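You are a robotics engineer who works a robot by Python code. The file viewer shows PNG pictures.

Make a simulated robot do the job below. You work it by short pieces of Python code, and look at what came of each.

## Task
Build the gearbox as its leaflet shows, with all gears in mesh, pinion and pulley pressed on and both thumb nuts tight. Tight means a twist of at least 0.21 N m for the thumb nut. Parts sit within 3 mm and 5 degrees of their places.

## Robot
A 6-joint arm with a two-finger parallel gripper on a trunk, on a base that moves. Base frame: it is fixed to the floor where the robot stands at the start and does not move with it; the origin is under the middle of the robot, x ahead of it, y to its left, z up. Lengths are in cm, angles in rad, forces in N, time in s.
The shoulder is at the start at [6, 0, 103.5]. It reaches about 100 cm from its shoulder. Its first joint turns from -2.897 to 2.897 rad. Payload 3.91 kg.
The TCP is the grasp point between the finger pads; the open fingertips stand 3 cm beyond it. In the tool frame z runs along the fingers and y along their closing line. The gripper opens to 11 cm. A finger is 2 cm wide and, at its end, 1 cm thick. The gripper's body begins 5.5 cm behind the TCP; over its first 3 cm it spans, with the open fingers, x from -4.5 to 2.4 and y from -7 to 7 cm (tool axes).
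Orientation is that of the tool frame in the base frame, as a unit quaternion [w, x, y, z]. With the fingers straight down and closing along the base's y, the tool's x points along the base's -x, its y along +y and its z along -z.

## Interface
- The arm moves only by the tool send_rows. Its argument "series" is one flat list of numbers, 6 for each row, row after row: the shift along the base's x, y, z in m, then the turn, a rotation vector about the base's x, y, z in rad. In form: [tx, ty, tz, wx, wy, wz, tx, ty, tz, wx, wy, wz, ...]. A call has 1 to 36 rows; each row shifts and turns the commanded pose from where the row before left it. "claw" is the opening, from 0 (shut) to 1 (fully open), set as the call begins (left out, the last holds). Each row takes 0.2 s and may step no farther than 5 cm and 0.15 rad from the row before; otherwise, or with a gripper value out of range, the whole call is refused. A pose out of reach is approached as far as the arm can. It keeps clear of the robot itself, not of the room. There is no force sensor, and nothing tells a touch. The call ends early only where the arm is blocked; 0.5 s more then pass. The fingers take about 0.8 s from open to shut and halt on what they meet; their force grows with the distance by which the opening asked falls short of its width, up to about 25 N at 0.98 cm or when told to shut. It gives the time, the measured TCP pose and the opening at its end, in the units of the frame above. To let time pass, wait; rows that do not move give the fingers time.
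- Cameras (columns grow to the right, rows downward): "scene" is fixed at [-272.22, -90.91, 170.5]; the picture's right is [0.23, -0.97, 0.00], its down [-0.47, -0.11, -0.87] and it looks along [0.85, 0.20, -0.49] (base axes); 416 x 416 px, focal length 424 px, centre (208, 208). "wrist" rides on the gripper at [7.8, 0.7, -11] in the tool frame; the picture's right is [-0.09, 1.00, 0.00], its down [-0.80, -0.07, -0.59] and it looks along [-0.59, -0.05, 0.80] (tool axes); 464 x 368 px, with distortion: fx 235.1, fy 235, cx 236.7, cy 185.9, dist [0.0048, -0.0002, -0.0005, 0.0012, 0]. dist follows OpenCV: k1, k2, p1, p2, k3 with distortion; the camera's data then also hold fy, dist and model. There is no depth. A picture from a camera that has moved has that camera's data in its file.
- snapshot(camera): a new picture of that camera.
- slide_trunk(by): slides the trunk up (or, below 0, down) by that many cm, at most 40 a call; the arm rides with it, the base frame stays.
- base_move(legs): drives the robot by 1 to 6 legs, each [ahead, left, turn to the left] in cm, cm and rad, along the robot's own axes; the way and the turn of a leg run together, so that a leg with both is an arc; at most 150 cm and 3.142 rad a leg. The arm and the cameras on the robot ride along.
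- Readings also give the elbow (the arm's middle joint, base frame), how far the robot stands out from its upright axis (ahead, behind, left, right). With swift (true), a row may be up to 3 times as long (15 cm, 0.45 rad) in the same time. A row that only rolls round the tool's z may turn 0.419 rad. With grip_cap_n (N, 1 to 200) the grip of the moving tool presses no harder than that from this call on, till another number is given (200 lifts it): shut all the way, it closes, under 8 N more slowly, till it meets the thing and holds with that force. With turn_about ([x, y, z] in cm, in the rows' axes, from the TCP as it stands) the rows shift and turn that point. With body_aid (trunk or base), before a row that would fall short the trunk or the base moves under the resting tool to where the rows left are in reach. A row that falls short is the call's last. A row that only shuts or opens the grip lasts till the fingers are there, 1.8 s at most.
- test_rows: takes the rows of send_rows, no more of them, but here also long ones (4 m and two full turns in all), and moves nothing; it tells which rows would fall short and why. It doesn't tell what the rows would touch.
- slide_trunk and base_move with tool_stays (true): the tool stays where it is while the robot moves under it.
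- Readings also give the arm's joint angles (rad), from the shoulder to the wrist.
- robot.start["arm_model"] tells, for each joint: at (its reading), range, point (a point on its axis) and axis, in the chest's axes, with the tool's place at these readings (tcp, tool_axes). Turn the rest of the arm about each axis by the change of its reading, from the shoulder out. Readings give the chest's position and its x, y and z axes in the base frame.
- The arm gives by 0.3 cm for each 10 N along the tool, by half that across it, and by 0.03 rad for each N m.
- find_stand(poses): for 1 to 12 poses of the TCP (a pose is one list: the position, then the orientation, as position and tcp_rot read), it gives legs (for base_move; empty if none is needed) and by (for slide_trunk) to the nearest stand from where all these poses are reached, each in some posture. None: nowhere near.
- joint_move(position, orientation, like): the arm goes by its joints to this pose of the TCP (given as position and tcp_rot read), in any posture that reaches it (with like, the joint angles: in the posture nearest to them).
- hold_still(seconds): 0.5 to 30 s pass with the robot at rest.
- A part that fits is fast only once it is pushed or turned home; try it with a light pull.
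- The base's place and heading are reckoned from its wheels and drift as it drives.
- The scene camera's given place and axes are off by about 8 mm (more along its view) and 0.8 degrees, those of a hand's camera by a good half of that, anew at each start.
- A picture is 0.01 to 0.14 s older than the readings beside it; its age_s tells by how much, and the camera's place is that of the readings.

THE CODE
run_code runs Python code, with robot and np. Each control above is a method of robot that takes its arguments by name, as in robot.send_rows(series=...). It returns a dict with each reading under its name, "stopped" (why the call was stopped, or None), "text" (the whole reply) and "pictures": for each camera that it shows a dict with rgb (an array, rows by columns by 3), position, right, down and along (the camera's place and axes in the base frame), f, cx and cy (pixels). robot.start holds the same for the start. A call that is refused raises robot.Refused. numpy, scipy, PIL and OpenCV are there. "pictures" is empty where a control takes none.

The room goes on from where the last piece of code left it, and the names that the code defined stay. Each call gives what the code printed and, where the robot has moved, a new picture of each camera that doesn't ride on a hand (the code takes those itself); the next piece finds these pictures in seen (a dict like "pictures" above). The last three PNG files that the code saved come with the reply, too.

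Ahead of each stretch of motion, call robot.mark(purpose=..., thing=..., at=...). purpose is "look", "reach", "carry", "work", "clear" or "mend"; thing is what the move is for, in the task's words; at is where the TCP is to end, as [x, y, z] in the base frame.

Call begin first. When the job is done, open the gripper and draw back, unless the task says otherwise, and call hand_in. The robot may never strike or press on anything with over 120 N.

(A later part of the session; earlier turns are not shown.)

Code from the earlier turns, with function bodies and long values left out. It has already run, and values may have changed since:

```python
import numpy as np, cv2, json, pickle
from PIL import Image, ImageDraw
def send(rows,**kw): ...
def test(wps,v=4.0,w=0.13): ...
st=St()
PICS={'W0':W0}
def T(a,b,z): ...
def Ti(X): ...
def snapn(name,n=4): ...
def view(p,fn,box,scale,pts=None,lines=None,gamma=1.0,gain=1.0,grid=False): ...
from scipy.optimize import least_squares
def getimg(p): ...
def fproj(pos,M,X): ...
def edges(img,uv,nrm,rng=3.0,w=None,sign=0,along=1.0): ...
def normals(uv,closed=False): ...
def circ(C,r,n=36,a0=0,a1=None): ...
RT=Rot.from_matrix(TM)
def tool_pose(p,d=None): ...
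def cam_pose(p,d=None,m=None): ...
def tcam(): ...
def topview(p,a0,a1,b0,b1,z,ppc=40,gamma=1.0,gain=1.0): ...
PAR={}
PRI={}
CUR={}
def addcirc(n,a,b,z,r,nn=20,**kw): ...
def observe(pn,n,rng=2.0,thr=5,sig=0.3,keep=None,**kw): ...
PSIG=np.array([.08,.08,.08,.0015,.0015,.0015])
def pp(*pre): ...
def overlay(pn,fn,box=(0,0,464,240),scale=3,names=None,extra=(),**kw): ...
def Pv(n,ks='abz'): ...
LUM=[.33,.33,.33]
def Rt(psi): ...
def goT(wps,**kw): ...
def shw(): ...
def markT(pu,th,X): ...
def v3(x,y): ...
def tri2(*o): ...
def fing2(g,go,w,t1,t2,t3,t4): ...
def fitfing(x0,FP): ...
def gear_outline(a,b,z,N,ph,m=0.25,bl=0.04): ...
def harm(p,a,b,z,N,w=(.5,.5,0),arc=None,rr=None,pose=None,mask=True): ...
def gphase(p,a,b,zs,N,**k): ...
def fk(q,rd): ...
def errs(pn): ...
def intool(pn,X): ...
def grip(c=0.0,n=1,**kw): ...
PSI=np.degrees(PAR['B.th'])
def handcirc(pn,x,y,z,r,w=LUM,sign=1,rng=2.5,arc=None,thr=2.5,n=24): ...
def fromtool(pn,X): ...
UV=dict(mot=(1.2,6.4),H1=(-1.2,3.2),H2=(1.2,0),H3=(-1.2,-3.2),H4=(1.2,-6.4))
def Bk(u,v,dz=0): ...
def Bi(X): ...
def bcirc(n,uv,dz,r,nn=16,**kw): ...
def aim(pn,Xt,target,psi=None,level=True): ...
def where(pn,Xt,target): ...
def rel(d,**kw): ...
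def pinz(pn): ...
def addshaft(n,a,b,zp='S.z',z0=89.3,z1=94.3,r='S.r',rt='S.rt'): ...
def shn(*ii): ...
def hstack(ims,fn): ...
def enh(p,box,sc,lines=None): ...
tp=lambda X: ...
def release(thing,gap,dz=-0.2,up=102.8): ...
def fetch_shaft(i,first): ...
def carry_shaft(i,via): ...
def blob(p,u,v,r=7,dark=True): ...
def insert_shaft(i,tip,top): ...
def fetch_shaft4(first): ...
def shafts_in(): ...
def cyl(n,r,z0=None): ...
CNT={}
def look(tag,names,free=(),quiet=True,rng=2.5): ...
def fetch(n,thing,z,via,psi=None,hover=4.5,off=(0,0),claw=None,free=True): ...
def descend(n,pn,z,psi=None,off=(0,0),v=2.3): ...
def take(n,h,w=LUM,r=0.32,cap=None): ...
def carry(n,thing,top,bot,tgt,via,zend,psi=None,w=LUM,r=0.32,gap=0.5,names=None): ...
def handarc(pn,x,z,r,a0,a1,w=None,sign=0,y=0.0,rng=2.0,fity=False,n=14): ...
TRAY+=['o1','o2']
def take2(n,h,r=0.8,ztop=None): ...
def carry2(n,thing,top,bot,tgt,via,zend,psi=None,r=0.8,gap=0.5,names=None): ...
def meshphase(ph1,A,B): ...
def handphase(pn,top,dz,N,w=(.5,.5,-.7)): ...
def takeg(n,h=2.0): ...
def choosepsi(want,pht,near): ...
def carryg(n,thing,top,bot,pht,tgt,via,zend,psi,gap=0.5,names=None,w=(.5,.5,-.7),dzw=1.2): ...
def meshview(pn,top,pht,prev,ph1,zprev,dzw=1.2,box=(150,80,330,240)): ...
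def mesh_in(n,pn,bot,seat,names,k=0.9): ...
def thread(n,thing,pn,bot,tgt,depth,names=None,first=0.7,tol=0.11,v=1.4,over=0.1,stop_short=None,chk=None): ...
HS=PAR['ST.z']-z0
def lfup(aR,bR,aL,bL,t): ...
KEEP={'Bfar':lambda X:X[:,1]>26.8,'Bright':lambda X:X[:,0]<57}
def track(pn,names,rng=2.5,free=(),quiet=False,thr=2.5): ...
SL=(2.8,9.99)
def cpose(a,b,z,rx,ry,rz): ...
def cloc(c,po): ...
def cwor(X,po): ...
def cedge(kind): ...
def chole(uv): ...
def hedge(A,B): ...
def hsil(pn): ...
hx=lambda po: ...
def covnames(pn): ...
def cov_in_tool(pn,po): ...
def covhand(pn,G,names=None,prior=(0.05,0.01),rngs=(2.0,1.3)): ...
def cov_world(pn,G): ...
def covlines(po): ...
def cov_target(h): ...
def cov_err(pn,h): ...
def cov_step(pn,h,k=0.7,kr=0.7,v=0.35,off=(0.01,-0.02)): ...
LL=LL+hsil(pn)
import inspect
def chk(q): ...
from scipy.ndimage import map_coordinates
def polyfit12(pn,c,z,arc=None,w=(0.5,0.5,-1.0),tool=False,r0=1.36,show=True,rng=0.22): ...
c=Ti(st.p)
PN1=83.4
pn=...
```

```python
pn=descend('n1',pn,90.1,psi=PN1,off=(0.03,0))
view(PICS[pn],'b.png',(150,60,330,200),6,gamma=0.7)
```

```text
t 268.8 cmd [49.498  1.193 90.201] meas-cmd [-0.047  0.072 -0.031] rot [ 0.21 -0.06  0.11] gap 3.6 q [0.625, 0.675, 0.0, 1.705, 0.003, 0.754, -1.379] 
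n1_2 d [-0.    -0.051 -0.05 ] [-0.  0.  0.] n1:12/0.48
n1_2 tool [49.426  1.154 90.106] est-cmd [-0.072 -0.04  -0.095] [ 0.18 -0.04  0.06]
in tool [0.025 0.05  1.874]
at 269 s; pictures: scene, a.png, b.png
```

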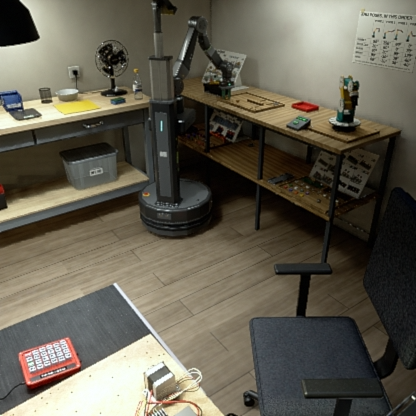

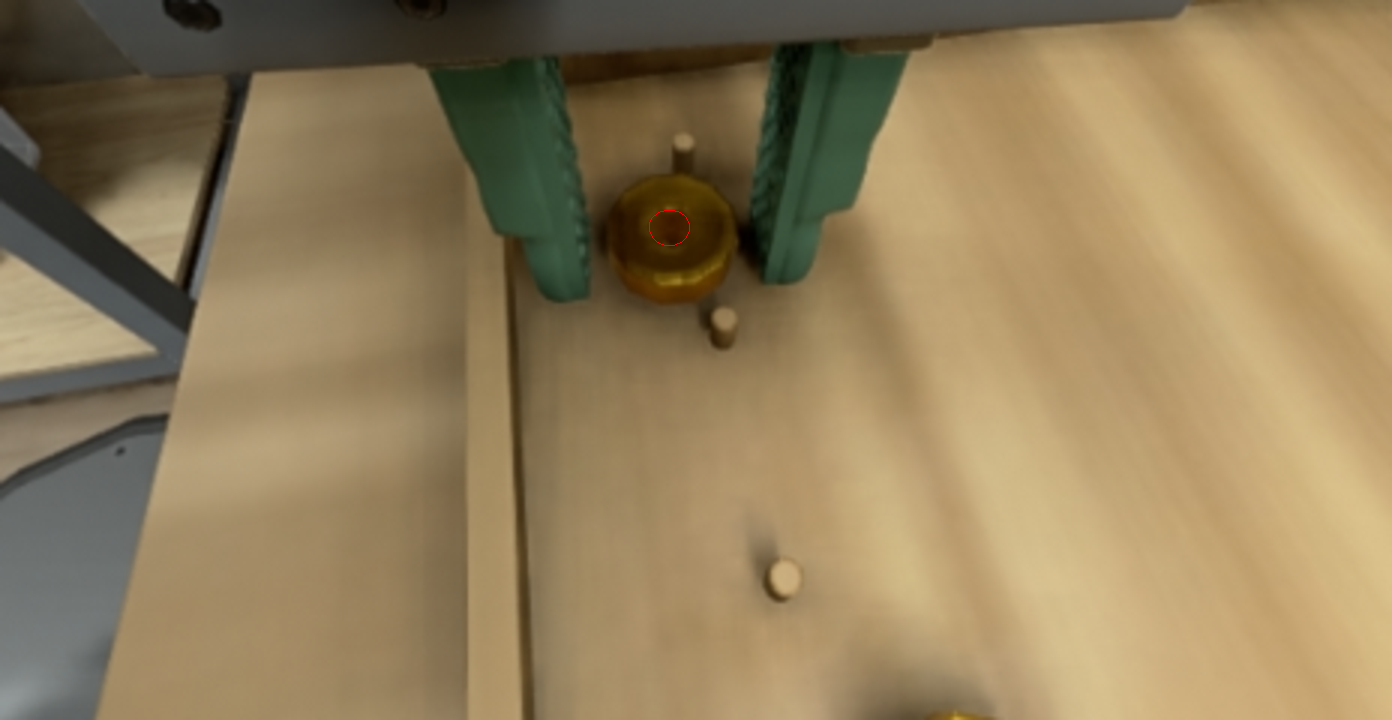

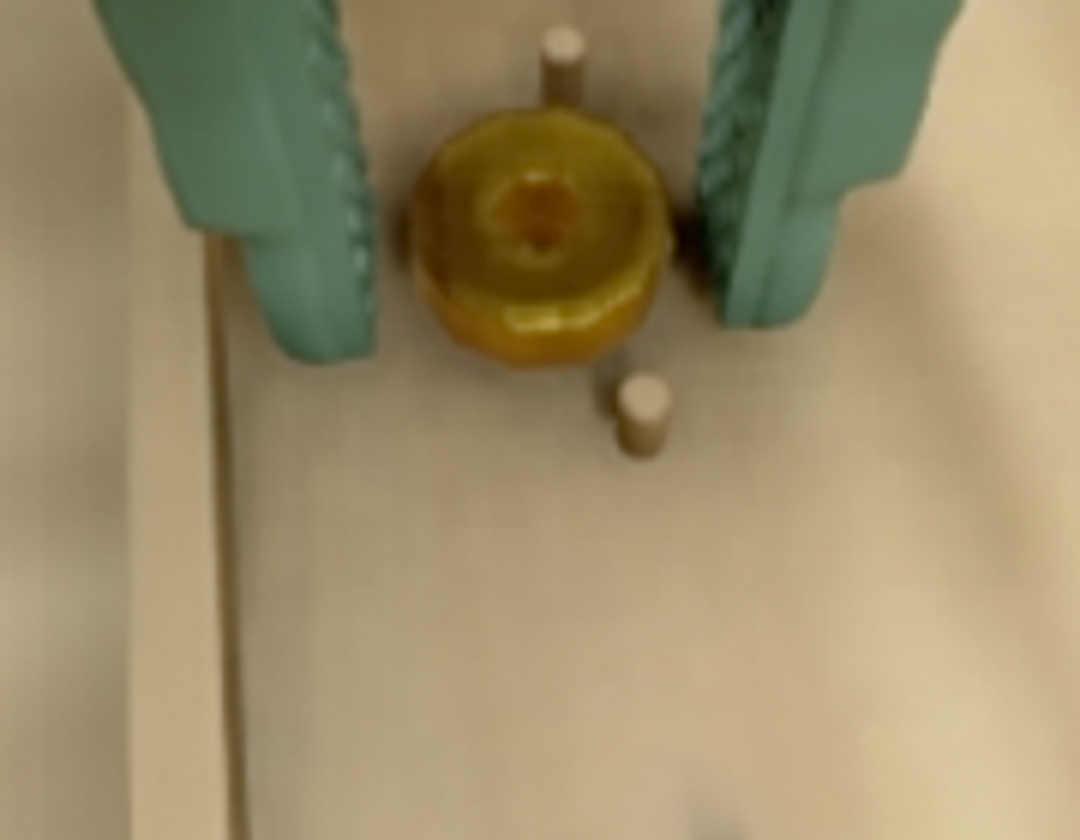

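```python
grip(0)
TRAY.remove('n1')
snapn('n1_g');pn='n1_g'
X=intool('n1_2',Pv('n1'));print(X)
Pj=lambda X:fproj(*tcam(),X)
def gon(x,y,z,ap=1.3,ph=0):
    t=np.radians(ph+15+30*np.arange(13));R=ap/np.cos(np.pi/12);return np.c_[x+R*np.cos(t),y+R*np.sin(t),np.full(13,z)]
i1=view(PICS[pn],None,(190,90,290,180),8,gamma=0.6)
i2=view(PICS[pn],None,(190,90,290,180),8,gamma=0.6,lines=[Pj(gon(X[0],0,X[2])),Pj(circ([X[0],0,X[2]],0.435)),(Pj(gon(X[0],0,X[2]+1.0)),'cyan')])
hstack([i1,i2],'a.png')
polyfit12(pn,[0,0],X[2],w=(.5,.5,0),tool=True,arc=lambda t:(t<55)|(t>305),r0=1.32)
```

```text
t 269.3 cmd [49.498  1.193 90.201] meas-cmd [-0.009  0.105 -0.001] rot [ 0.21 -0.06  0.11] gap 2.58 q [0.625, 0.675, 0.0, 1.703, 0.003, 0.756, -1.379] 
[0.025 0.05  1.874]
n1_g 12gon centre,apothem,flat normal [ 0.068  0.016  1.335 28.301] res 0.01
at 269 s; pictures: scene, a.png
```

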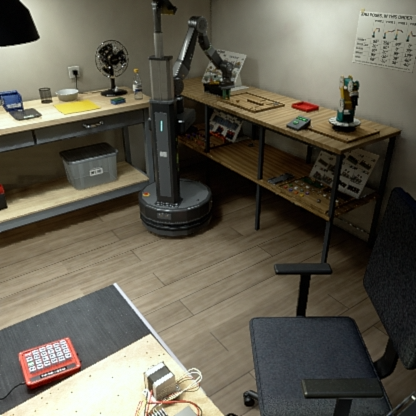

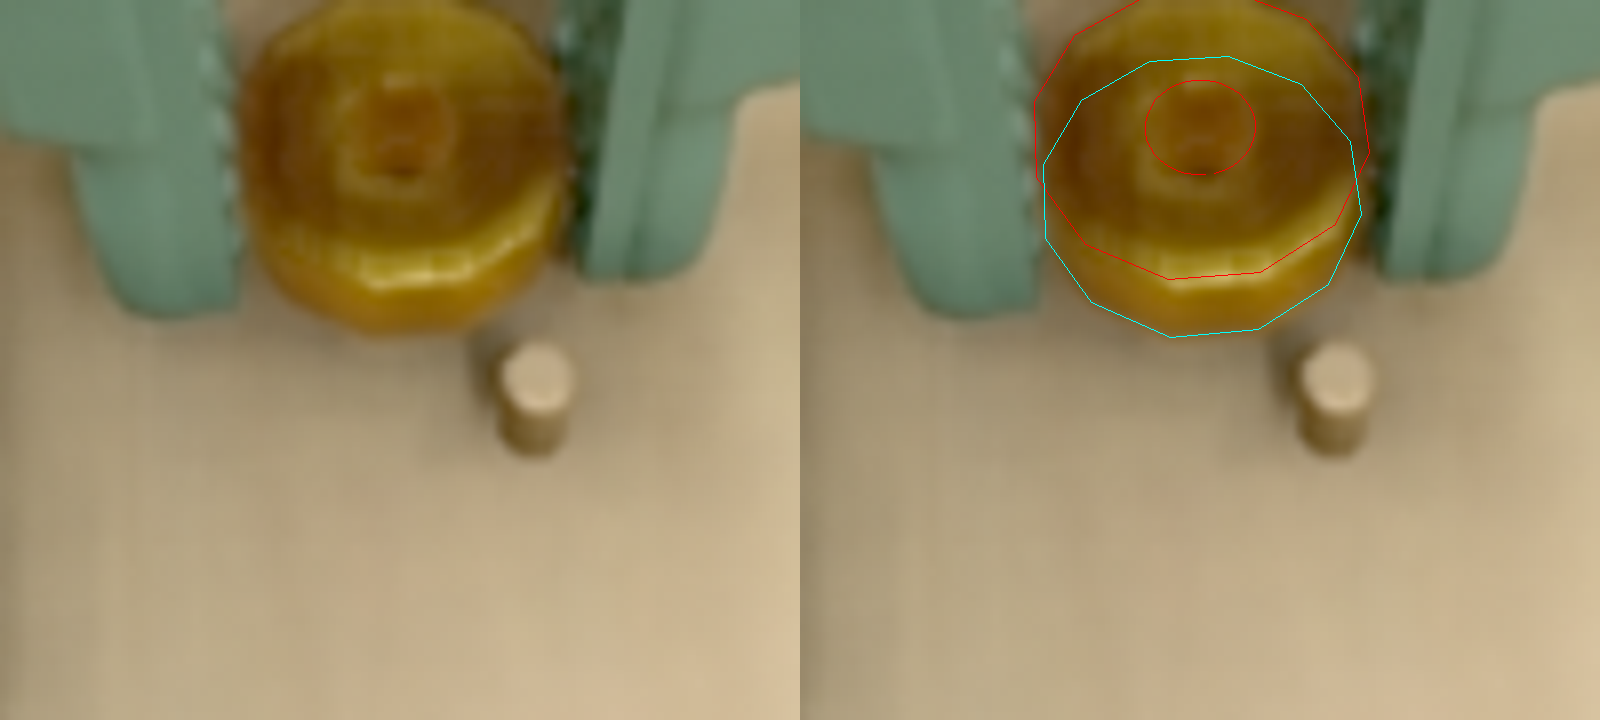

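```python
top=np.array([0.04,0,1.874]);bot=np.array([0.04,0,3.25])
PH=PSI+180
tgt=Bk(*SL,HS)
Pt=np.array(tgt)+[0,0,2.8]-(RT*Rt(PH)).apply(bot)
c=Ti(st.p)
W=[(c+[0,0,2.2],PN1,2.5),([50.0,2.5,98.5],92,4.5),([52.0,9.0,105.6],118,4.8),([56.5,25.0,106.3],165,4.8),(Pt+[0.03,-0.1,0],PH,2.5)]
print(test([(T(*w[0]),Rt(w[1]),w[2]) for w in W]))
```

```text
every row is in reach
at 269 s; pictures: scene
```

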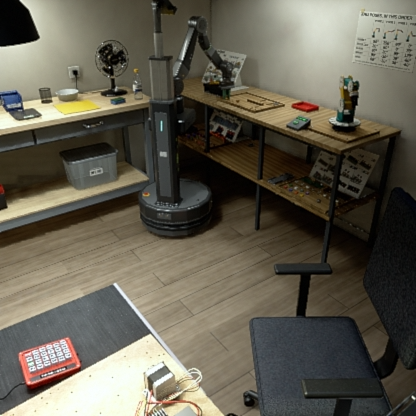

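```python
markT('carry','first thumb nut',[tgt[0],tgt[1],tgt[2]+3.25])
goT(W);shw()
snapn('n1_h');pn='n1_h'
overlay(pn,'a.png',names=['Cnear','Cfar','Cleft','Bleft','Bnear','tI','pinI']+hsil(pn),gamma=0.8,extra=[circ(tgt,0.4),circ(Bk(*SL,6.1),1.1)])
view(PICS[pn],'b.png',(170,40,310,180),7,gamma=0.7)
```

```text
t 273.9 cmd [ 58.833  32.88  106.206] meas-cmd [ 0.107  0.095 -0.076] rot [ 0.3  -0.13 -0.03] gap 2.59 q [0.112, 0.771, 0.0, 0.972, 0.002, 1.395, -2.569]
at 274 s; pictures: scene, a.png, b.png
```

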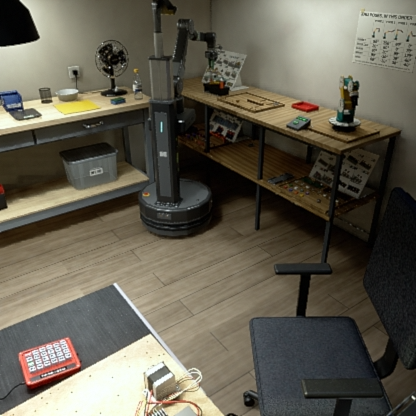

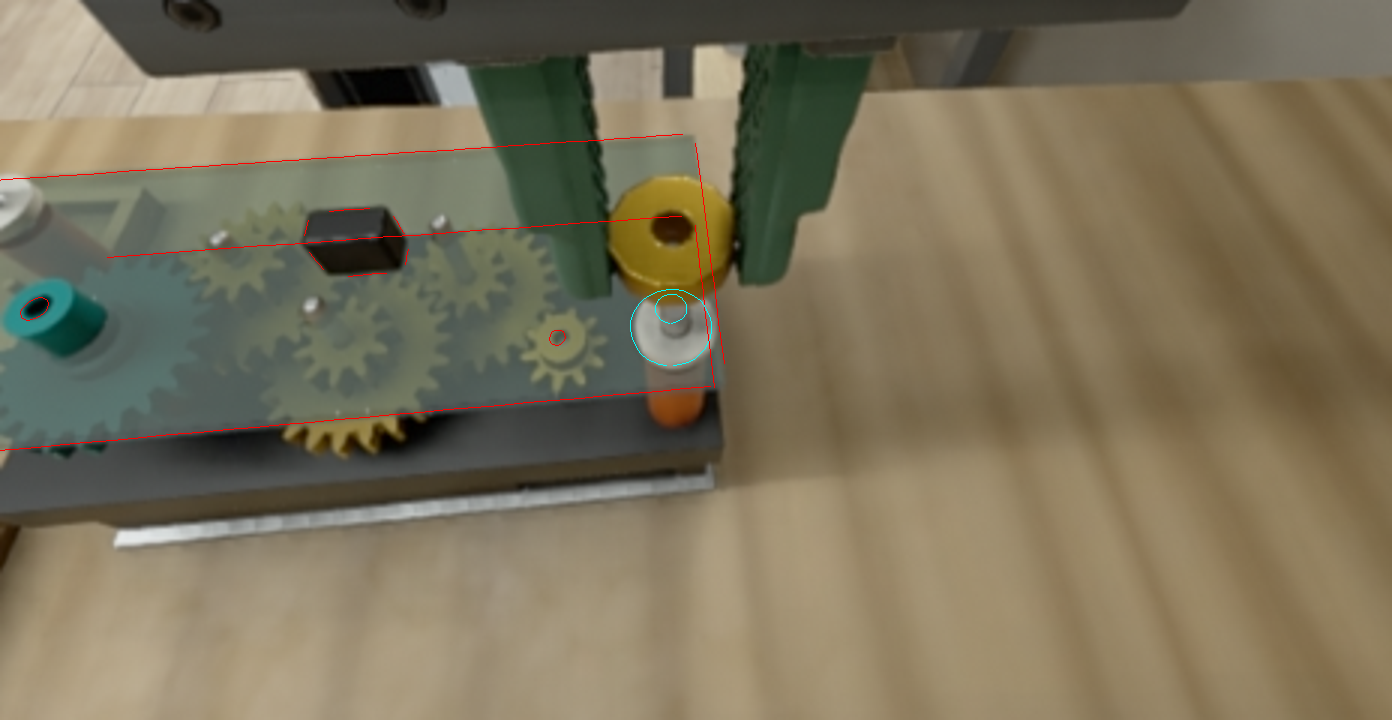

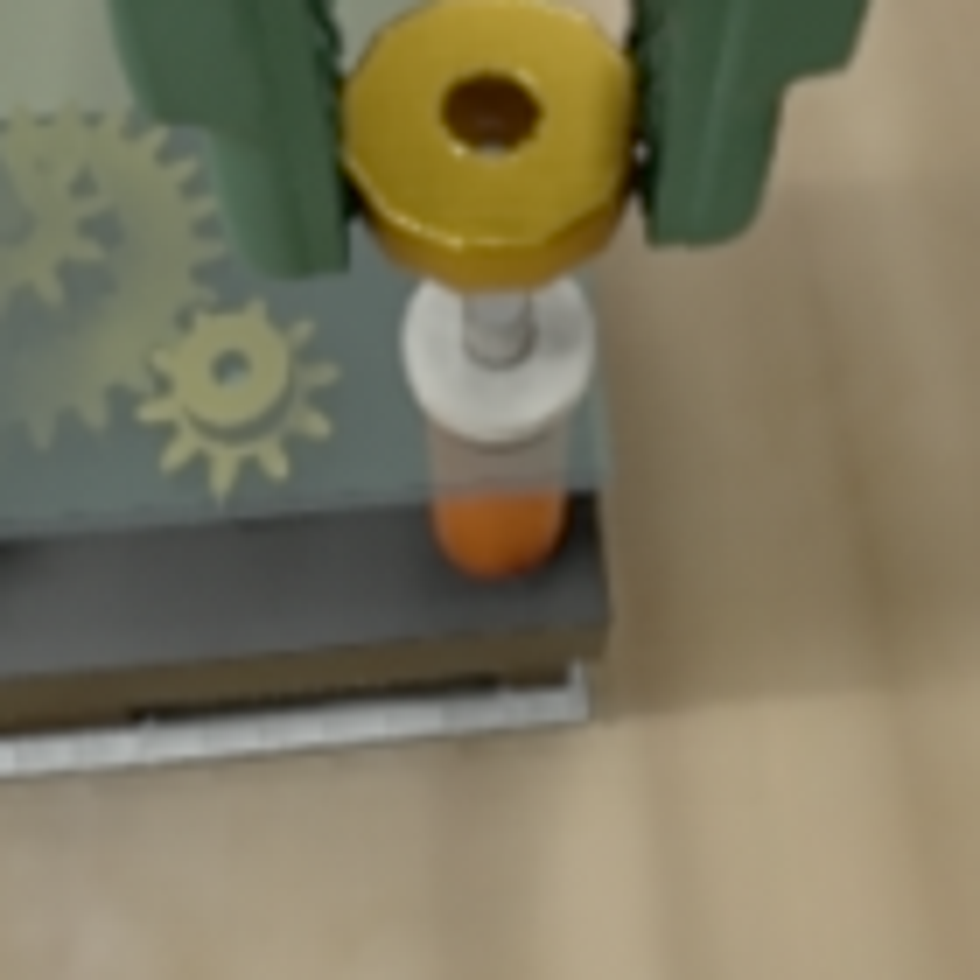

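```python
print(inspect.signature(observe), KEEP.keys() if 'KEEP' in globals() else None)
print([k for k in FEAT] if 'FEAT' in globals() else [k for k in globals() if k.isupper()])
LF=['tI','pinI','Cnear','Cleft','Bleft']+hsil(pn)
track(pn,LF,rng=2.5)
overlay(pn,'a.png',names=LF,box=(100,40,464,200),scale=4,gamma=0.8,extra=[circ(tgt,0.4),circ(Bk(*SL,6.1),1.1),circ(Bk(*SL,6.1),0.4),circ(Bk(*SL,0),0.9)])
overlay(pn,'b.png',names=[],box=(205,80,275,190),scale=9,gamma=0.8,extra=[circ(tgt,0.4),circ(Bk(*SL,6.1),1.1),circ(Bk(*SL,6.1),0.4),circ(Bk(*SL,0),0.9),circ(fromtool(pn,top),0.435)])
handcirc(pn,top[0],0,top[2],0.435,sign=1)
polyfit12(pn,[0,0],top[2],w=(.5,.5,-1),tool=True,r0=1.32,arc=lambda t:(t>125)&(t<235))
where(pn,bot,tgt)
```

```text
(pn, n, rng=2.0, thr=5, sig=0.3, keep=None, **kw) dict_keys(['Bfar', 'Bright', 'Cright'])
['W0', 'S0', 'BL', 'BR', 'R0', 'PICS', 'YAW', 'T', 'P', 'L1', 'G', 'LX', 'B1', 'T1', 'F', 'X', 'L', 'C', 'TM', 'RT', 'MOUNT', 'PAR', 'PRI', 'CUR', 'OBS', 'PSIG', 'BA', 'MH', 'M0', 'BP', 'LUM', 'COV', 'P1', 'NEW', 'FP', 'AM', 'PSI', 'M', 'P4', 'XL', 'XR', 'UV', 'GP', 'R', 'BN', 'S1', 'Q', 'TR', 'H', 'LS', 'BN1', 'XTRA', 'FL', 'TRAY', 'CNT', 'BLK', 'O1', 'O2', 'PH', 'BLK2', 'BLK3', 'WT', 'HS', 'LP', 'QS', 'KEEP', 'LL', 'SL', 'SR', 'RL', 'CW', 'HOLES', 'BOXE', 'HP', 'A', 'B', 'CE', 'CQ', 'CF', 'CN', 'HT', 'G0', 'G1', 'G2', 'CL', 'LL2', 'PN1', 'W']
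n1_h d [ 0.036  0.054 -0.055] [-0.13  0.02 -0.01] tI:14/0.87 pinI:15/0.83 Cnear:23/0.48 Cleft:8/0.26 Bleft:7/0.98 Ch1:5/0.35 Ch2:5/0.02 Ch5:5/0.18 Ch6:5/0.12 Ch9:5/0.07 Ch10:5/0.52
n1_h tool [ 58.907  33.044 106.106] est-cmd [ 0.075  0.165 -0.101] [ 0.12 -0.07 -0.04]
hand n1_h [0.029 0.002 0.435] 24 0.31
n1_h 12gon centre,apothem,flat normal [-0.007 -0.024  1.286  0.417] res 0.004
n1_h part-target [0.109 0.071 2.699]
at 274 s; pictures: a.png, b.png
```

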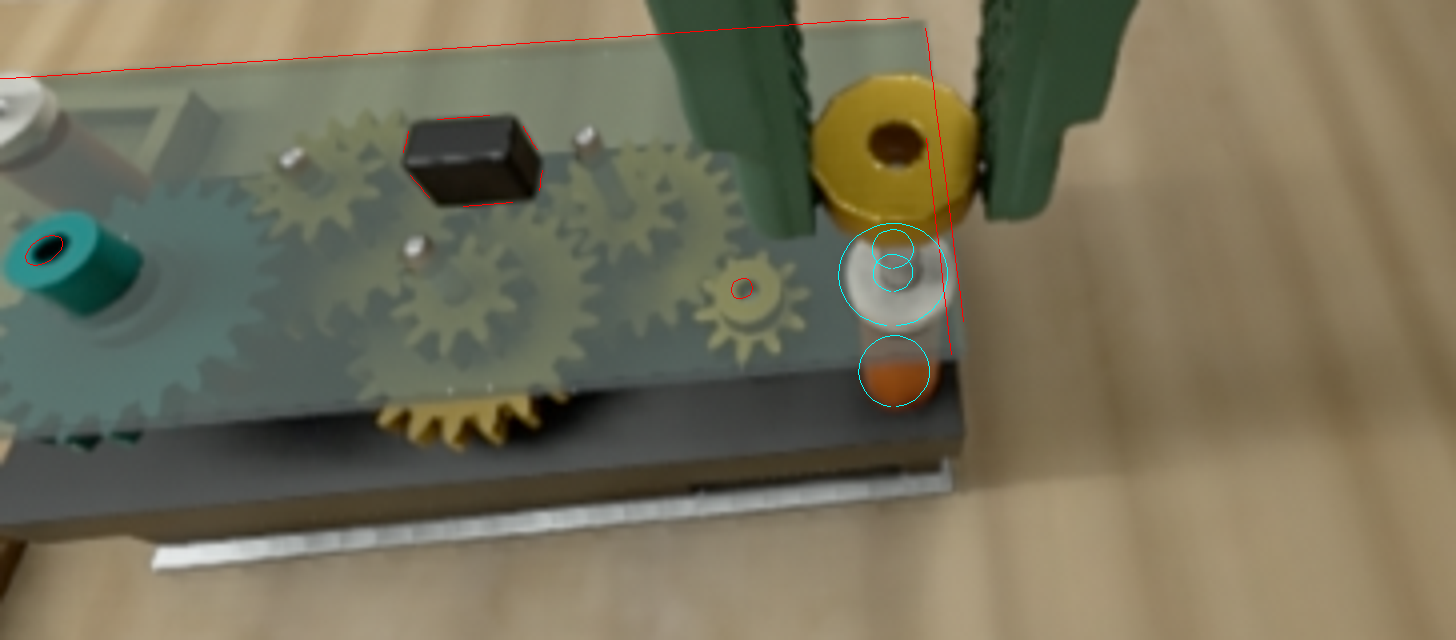

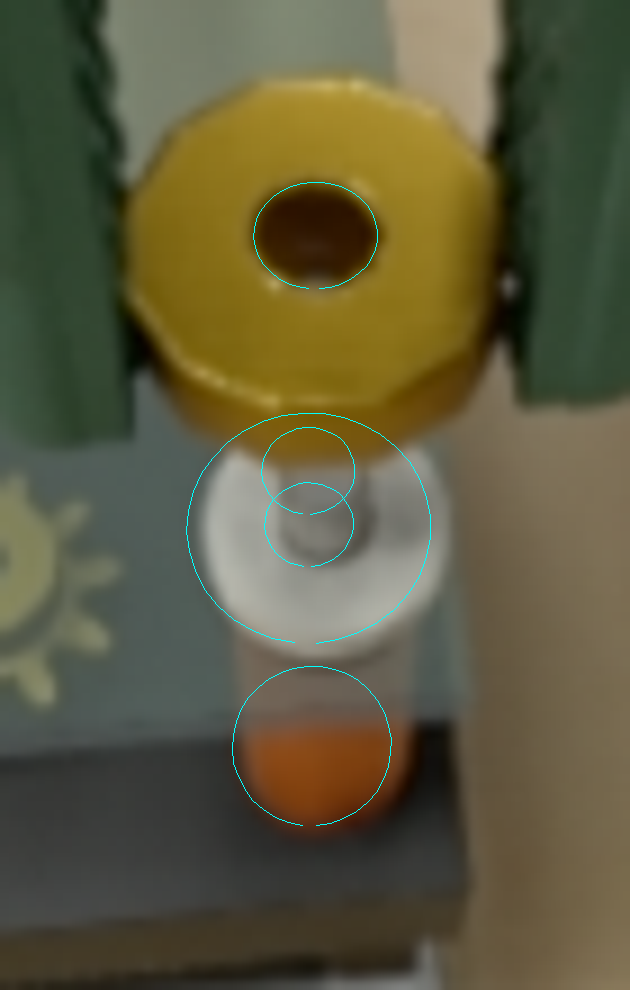

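```python
print(PSIG, PAR['pinI.z'],PAR['pinI.r'],PAR['tI.z'],PAR['tI.r'], PRI.get('pinI.a'), CUR['pinI'] if 'pinI' in CUR else None)
def warc(pn,c,r,a0,a1,w=None,sign=0,n=18,rng=2.8,fitr=False,thr=2.0):
    p=PICS[pn];v=np.array([c[0],c[1],r],float);cp=cam_pose(p)
    for g in(rng,1.5,1.2):
        f=lambda v:fproj(*cp,circ([v[0],v[1],c[2]],v[2],n,np.radians(a0),np.radians(a1)))
        uv=f(v);nr=normals(uv);cc=fproj(*cp,np.array([v[0],v[1],c[2]]))
        if ((uv-cc)*nr).sum()<0: nr=-nr
        e,m,_=edges(getimg(p),uv,nr,g,w=w,sign=sign,along=0);ok=m>thr
        rs=lambda v:np.r_[((f(v)-e)*nr).sum(1)[ok],(v[2]-r)*(0.01 if fitr else 1000)]
        v=least_squares(rs,v,loss='soft_l1',f_scale=0.3).x
    print('  warc',np.round(v-[c[0],c[1],0],3),ok.sum(),round(float(rs(v).std()),2));return v
print('washer');warc(pn,Bk(*SL,6.1)+[0,0.13,0],1.1,-110,110,w=LUM,sign=-1);warc(pn,Bk(*SL,6.1)+[0,0.13,0],1.1,-110,110,w=LUM,sign=-1,fitr=True)
print('bore');warc(pn,Bk(*SL,6.1)+[0,0.13,0],0.45,-110,110,w=LUM,sign=1,rng=1.5,fitr=True)
print('sleeve');warc(pn,Bk(*SL,0)+[0,0.13,0],0.9,-90,90,w=(1,0,-1),sign=-1);warc(pn,Bk(*SL,0)+[0,0.13,0],0.9,-90,90,w=(1,0,-1),sign=-1,fitr=True)
print('pin');warc(pn,Pv('pinI')+[0,0.1,0],PAR['pinI.r'],0,340,w=(.5,.5,-1),sign=1,rng=1.5,fitr=True)
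print('tI');warc(pn,Pv('tI'),PAR['tI.r'],0,340,w=LUM,sign=1,rng=2,fitr=True)
for z in (6.4,6.7):
    bb=np.arange(-0.8,0.81,0.08);P_=Bk(*SL,z)+np.c_[0*bb,bb+0.13,0*bb];uv=fproj(*cam_pose(PICS[pn]),P_)
    print(z,np.round(map_coordinates(getimg(PICS[pn]).mean(2),[uv[:,1],uv[:,0]],order=3)).astype(int))
```

```text
Traceback (most recent call last):
  File "code119", line 1, in <module>
    print(PSIG, PAR['pinI.z'],PAR['pinI.r'],PAR['tI.z'],PAR['tI.r'], PRI.get('pinI.a'), CUR['pinI'] if 'pinI' in CUR else None)
                ~~~^^^^^^^^^^
KeyError: 'pinI.z'
at 274 s; pictures: none, as the robot has not moved
```

```python
print(PSIG,{k:round(float(v),3) for k,v in PAR.items() if k.startswith(('pin','tI'))}, CUR.get('pinI'), CUR.get('tI'))
def warc(pn,c,r,a0,a1,w=None,sign=0,n=18,rng=2.8,fitr=False,thr=2.0):
    p=PICS[pn];v=np.array([c[0],c[1],r],float);cp=cam_pose(p)
    for g in(rng,1.5,1.2):
        f=lambda v:fproj(*cp,circ([v[0],v[1],c[2]],v[2],n,np.radians(a0),np.radians(a1)))
        uv=f(v);nr=normals(uv);cc=fproj(*cp,np.array([v[0],v[1],c[2]]))
        if ((uv-cc)*nr).sum()<0: nr=-nr
        e,m,_=edges(getimg(p),uv,nr,g,w=w,sign=sign,along=0);ok=m>thr
        rs=lambda v:np.r_[((f(v)-e)*nr).sum(1)[ok],(v[2]-r)*(0.01 if fitr else 1000)]
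        v=least_squares(rs,v,loss='soft_l1',f_scale=0.3).x
    print('  warc',np.round(v,3),ok.sum(),round(float(rs(v).std()),2));return v
print(tgt)
print('washer');warc(pn,Bk(*SL,6.1)+[0,0.13,0],1.1,-110,110,w=LUM,sign=-1);warc(pn,Bk(*SL,6.1)+[0,0.13,0],1.1,-110,110,w=LUM,sign=-1,fitr=True)
print('bore');warc(pn,Bk(*SL,6.1)+[0,0.13,0],0.45,-110,110,w=LUM,sign=1,rng=1.5,fitr=True)
print('sleeve');warc(pn,Bk(*SL,0)+[0,0.13,0],0.9,-90,90,w=(1,0,-1),sign=-1);warc(pn,Bk(*SL,0)+[0,0.13,0],0.9,-90,90,w=(1,0,-1),sign=-1,fitr=True)
for z in (6.4,6.7):
    bb=np.arange(-0.8,0.81,0.08);P_=Bk(*SL,z)+np.c_[0*bb,bb+0.13,0*bb];uv=fproj(*cam_pose(PICS[pn]),P_)
    print(z,np.round(map_coordinates(getimg(PICS[pn]).mean(2),[uv[:,1],uv[:,0]],order=3)).astype(int))
```

```text
[0.08  0.08  0.08  0.002 0.002 0.002] {'pin.a': 59.192, 'pin.b': -9.599, 'pin.z': 88.945, 'pin.r': 0.245, 'pinI.dz': 2.196, 'pinI.r': 0.259, 'tI.a': 57.651, 'tI.b': 16.499, 'tI.z': 99.795, 'tI.r': 0.314} {'pars': ['G.ca', 'G.cb', 'B.th', 'B.z0', 'pinI.dz', 'pinI.r'], 'fn': <function bcirc.<locals>.<lambda> at 0x7fe2f5ed9620>, 'closed': True, 'w': [0.33, 0.33, 0.33], 'sign': 1} {'pars': ['tI.a', 'tI.b', 'tI.z', 'tI.r'], 'fn': <function addcirc.<locals>.<lambda> at 0x7fe2f5f2e980>, 'closed': True, 'w': [0, 0.5, 0.5], 'sign': 1}
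[ 58.843  32.981 100.156]
washer
  warc [58.959 33.121  1.1  ] 16 0.34
  warc [58.95  33.123  1.108] 16 0.32
bore
  warc [58.813 33.135  0.451] 18 0.09
sleeve
  warc [58.882 33.123  0.9  ] 18 0.19
  warc [58.838 33.126  0.934] 18 0.14
6.4 [148 145 144 146 146 124 104 100  96  91  89  86  79  74  69  71  90 100  97  99 101]
6.7 [150 148 145 143 142 118  90  93  98  99  99  99  97  86  73  84 102 105 104 105 107]
at 274 s; pictures: none, as the robot has not moved
```

```python
top[0]=bot[0]=0.03
v=warc(pn,Bk(*UV['mot'],2.196)+[0,0.1,0],0.259,0,340,w=LUM,sign=1,rng=1.5,fitr=True);addcirc('pinF',v[0],v[1],Bk(0,0,2.196)[2],v[2],16,w=[.33,.33,.33],sign=1)
v=warc(pn,Pv('tI'),PAR['tI.r'],0,340,w=(0,.5,.5),sign=1,rng=2,fitr=True);addcirc('tF',v[0],v[1],PAR['tI.z'],v[2],16,w=[0,.5,.5],sign=1)
tgt=np.array([58.84,33.125,tgt[2]])
def stud(pn,tg,a0=0):
    s=warc(pn,[tg[0],tg[1],Bk(0,0,0)[2]],0.92,a0-90,a0+90,w=(1,0,-1),sign=-1)
    return s
stud(pn,tgt)
markT('work','first thumb nut',[tgt[0],tgt[1],tgt[2]+3.25-1.13])
d=where(pn,bot,tgt);c=Ti(st.p);goT([(c-[d[0]*0.75,d[1]*0.75,d[2]-0.22],None)],v=1.6);shw()
LF=['pinF','tF','Cnear','Cleft']
snapn('n1_i');pn='n1_i';track(pn,LF+hsil(pn));d=where(pn,bot,tgt);stud(pn,tgt)
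overlay(pn,'a.png',names=LF+hsil(pn),box=(100,40,464,200),scale=4,gamma=0.8,extra=[circ(tgt-[0,0,1.13],1.1),circ(tgt-[0,0,7.23],0.92)])
```

```text
warc [57.337 29.463  0.238] 18 0.41
  warc [57.62  16.598  0.302] 18 0.1
  warc [58.856 33.125  0.92 ] 18 0.15
n1_h part-target [ 0.101 -0.073  2.699]
t 274.7 cmd [ 58.757  32.935 103.727] meas-cmd [ 0.113  0.151 -0.097] rot [ 0.    0.   -0.14] gap 2.59 q [0.11, 0.791, 0.0, 1.009, 0.002, 1.34, -2.566] 
n1_i d [-0.021  0.058 -0.098] [0.01 0.07 0.03] pinF:16/0.39 Cnear:21/0.47 Cleft:9/0.45 Ch1:5/0.27 Ch2:5/0.13 Ch5:5/0.27 Ch6:5/0.12 Ch9:5/0.14 Ch10:5/0.65
n1_i tool [ 58.774  33.172 103.588] est-cmd [ 0.017  0.238 -0.139] [ 0.05  0.16 -0.07]
n1_i part-target [-0.045  0.05   0.182]
  warc [58.846 33.123  0.92 ] 18 0.21
at 275 s; pictures: scene, a.png
```

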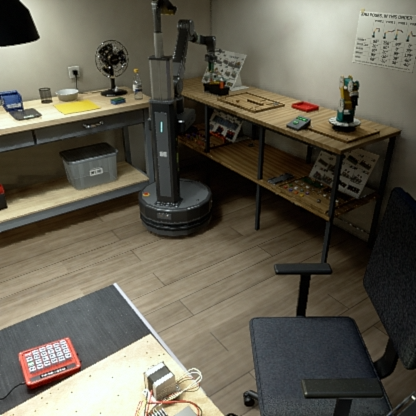

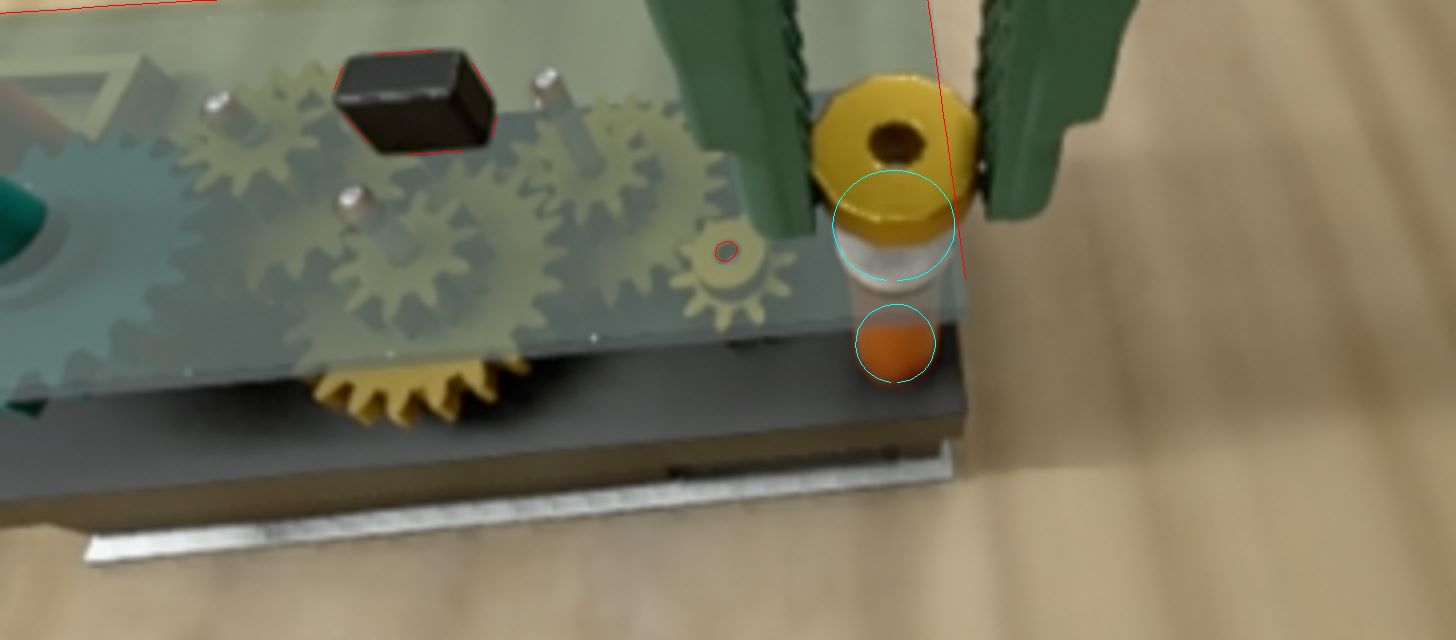

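```python
LF=['pinF','Cleft']
def lk(tag='n1_'):
    CNT[tag]=CNT.get(tag,0)+1;q=f'{tag}{CNT[tag]}';snapn(q);track(q,LF+hsil(q));return q
rel([0.03,-0.035,-0.55],v=0.3)
pn=lk();d=where(pn,bot,tgt);stud(pn,tgt);handcirc(pn,top[0],0,top[2],0.435,sign=1)
overlay(pn,'a.png',names=LF+hsil(pn),box=(100,40,464,200),scale=4,gamma=0.8,extra=[circ(tgt-[0,0,1.13],1.1),circ(tgt-[0,0,7.23],0.92)])
```

```text
t 275.3 cmd [ 58.787  32.9   103.177] meas-cmd [-0.069  0.042 -0.097] rot [ 0.    0.   -0.14] gap 2.5 q [0.112, 0.794, 0.0, 1.018, 0.002, 1.328, -2.569] 
n1_3 d [ 0.043  0.135 -0.02 ] [0.02 0.02 0.04] pinF:16/0.31 Cleft:8/0.11 Ch1:5/0.32 Ch2:5/0.06 Ch5:5/0.21 Ch6:5/0.11 Ch9:5/0.16
n1_3 tool [ 58.763  33.036 103.074] est-cmd [-0.023  0.137 -0.102] [0.09 0.08 0.01]
n1_3 part-target [-0.051 -0.083 -0.332]
  warc [58.856 33.11   0.92 ] 18 0.15
hand n1_3 [0.035 0.001 0.436] 24 0.24
at 275 s; pictures: scene, a.png
```

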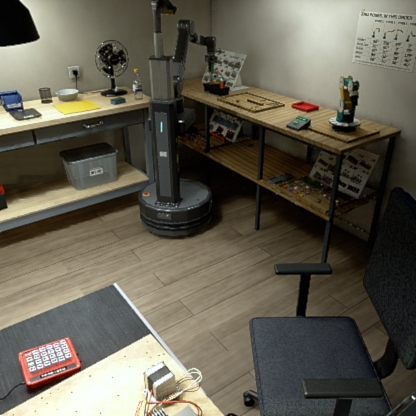

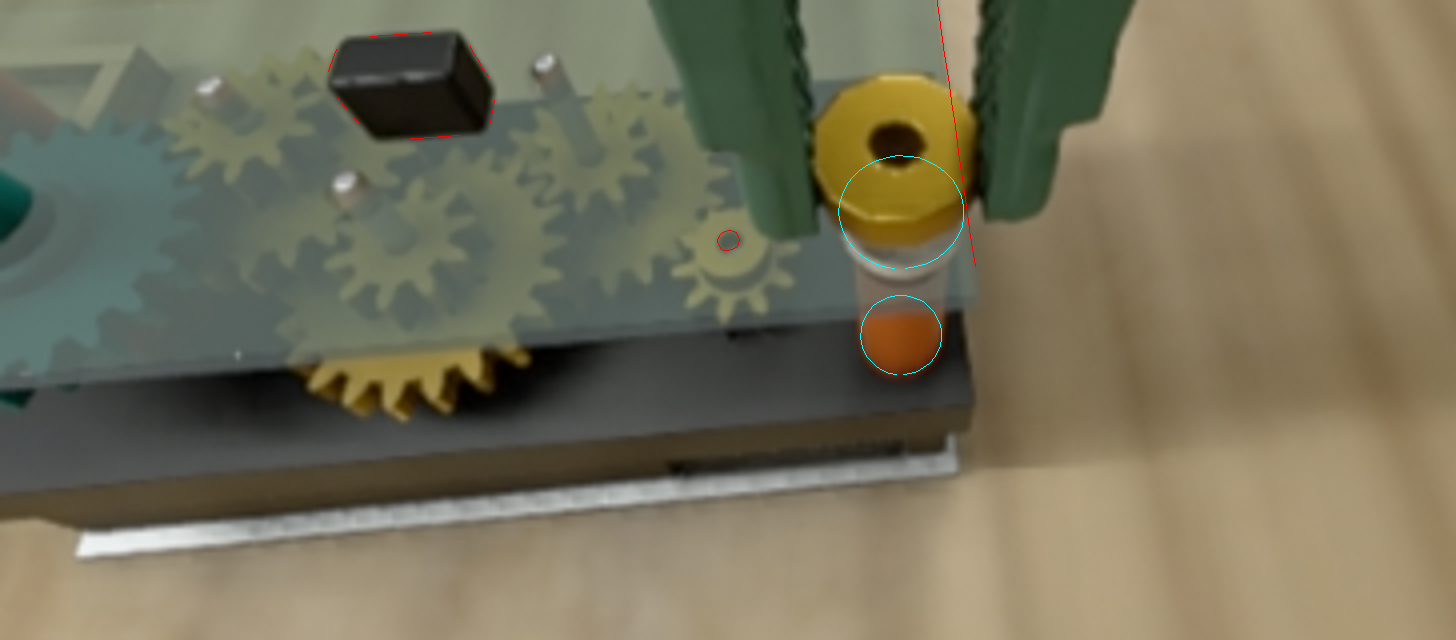

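```python
rel([0.035,0.05,-0.3],v=0.3)
pn=lk();d=where(pn,bot,tgt);stud(pn,tgt);handcirc(pn,top[0],0,top[2],0.435,sign=1)
overlay(pn,'a.png',names=LF+hsil(pn),box=(100,40,464,200),scale=4,gamma=0.8,extra=[circ(tgt-[0,0,1.13],1.1),circ(tgt-[0,0,7.23],0.92)])
```

```text
t 276.1 cmd [ 58.822  32.95  102.877] meas-cmd [ 0.042  0.052 -0.117] rot [ 0.04 -0.11 -0.14] gap 2.52 q [0.112, 0.798, 0.0, 1.021, 0.002, 1.321, -2.567] 
n1_4 d [-0.073  0.068 -0.065] [0.03 0.04 0.05] pinF:16/0.41 Cleft:9/0.29 Ch1:5/0.26 Ch2:5/0.13 Ch5:5/0.10 Ch6:5/0.19 Ch9:5/0.22 Ch10:5/0.60
n1_4 tool [ 58.806  33.102 102.748] est-cmd [-0.016  0.153 -0.129] [ 0.11 -0.   -0.04]
n1_4 part-target [-0.004 -0.016 -0.658]
  warc [58.851 33.118  0.92 ] 18 0.19
hand n1_4 [0.034 0.001 0.434] 24 0.27
at 276 s; pictures: scene, a.png
```

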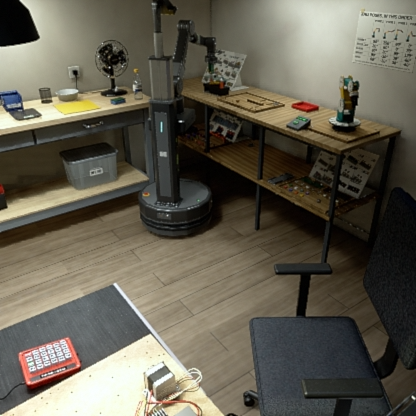

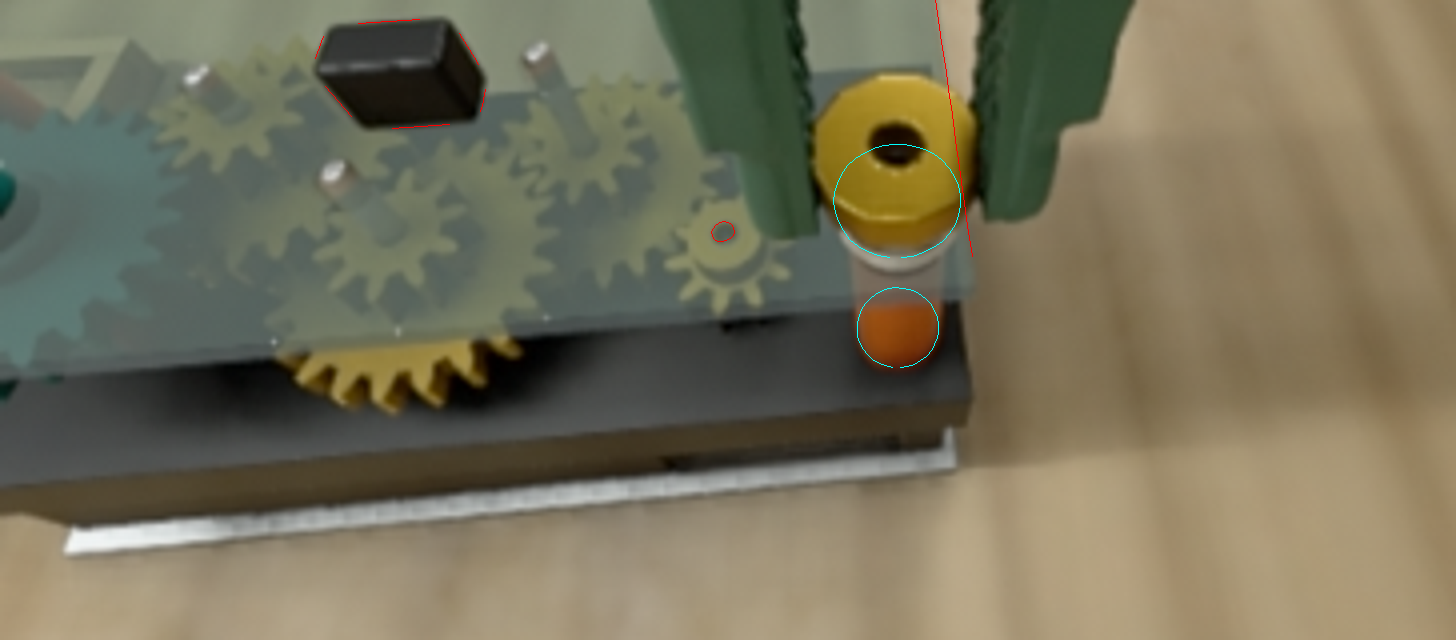

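```python
rel([0,0,-0.38],v=0.3)
pn=lk();d=where(pn,bot,tgt);stud(pn,tgt);handcirc(pn,top[0],0,top[2],0.435,sign=1)
overlay(pn,'a.png',names=LF+hsil(pn),box=(100,40,464,200),scale=4,gamma=0.8,extra=[circ(tgt-[0,0,1.13],1.1),circ(tgt-[0,0,7.23],0.92)])
```

```text
t 276.7 cmd [ 58.822  32.95  102.497] meas-cmd [0.042 0.052 0.263] rot [ 0.04 -0.11 -0.14] gap 2.52 q [0.112, 0.799, 0.0, 1.019, 0.002, 1.319, -2.569] 
n1_5 d [-0.073  0.062 -0.072] [0.02 0.04 0.05] pinF:16/0.38 Cleft:9/0.33 Ch1:5/0.26 Ch2:5/0.11 Ch5:5/0.10 Ch6:5/0.18 Ch9:5/0.23 Ch10:5/0.58
n1_5 tool [ 58.802  33.098 102.743] est-cmd [-0.02   0.149  0.247] [ 0.12 -0.04 -0.04]
n1_5 part-target [-0.006 -0.019 -0.663]
  warc [58.848 33.111  0.92 ] 18 0.19
hand n1_5 [0.035 0.    0.433] 24 0.28
at 277 s; pictures: scene, a.png
```

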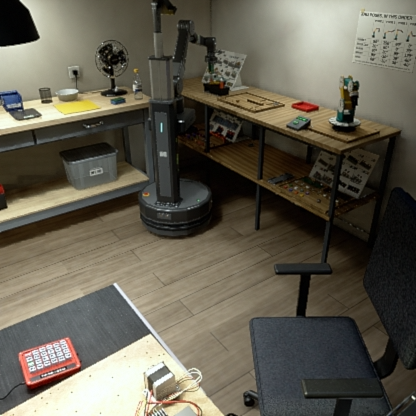

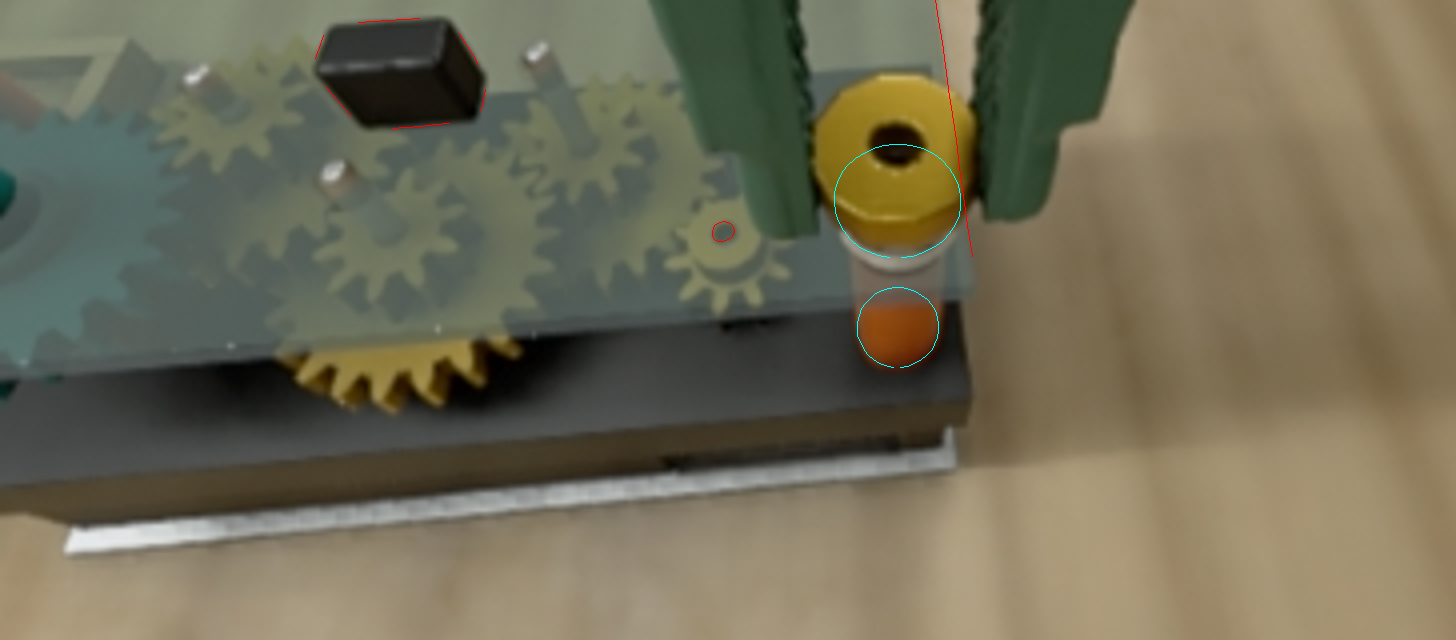

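```python
def roll(ang,claw=None,step=0.41,**kw):
    n=int(np.ceil(abs(ang)/step));ax=st.R.apply([0,0,1.0])
    rows=[[0,0,0,*(ax*ang/n)] for i in range(n)]
    if claw is not None: kw['claw']=claw
    r=send(rows,**kw);shw();print('meas',Ti(st.mp),'psi',psi_now());return r
def psi_now():
    y=(RT*st.R).apply([0,1,0]);return round(float(np.degrees(np.arctan2(-y[0],y[1]))),1)
print('meas',Ti(st.mp),psi_now(),(RT*st.R).apply([0,0,1]))
roll(5.35)
snapn('n1_t1');pn='n1_t1'
overlay(pn,'a.png',names=['pinF','Cleft','Cnear','Cfar']+hsil(pn),gamma=0.8,extra=[circ(tgt-[0,0,1.13],1.1),circ(tgt-[0,0,7.23],0.92)])
handcirc(pn,top[0],0,top[2],0.435,sign=1)
view(PICS[pn],'b.png',(170,70,310,200),7,gamma=0.7)
```

```text
meas [ 58.864  33.001 102.76 ] -178.6 [ 0. -0. -1.]
t 280.0 cmd [ 58.822  32.95  102.497] meas-cmd [ 0.116 -0.003  0.053] rot [-0.01  0.16  0.02] gap 2.52 q [0.112, 0.803, 0.0, 1.016, 0.002, 1.325, 2.78] 
meas [ 58.937  32.946 102.55 ] psi -125.2
hand n1_t1 [ 0.039 -0.007  0.431] 20 0.24
at 280 s; pictures: scene, a.png, b.png
```

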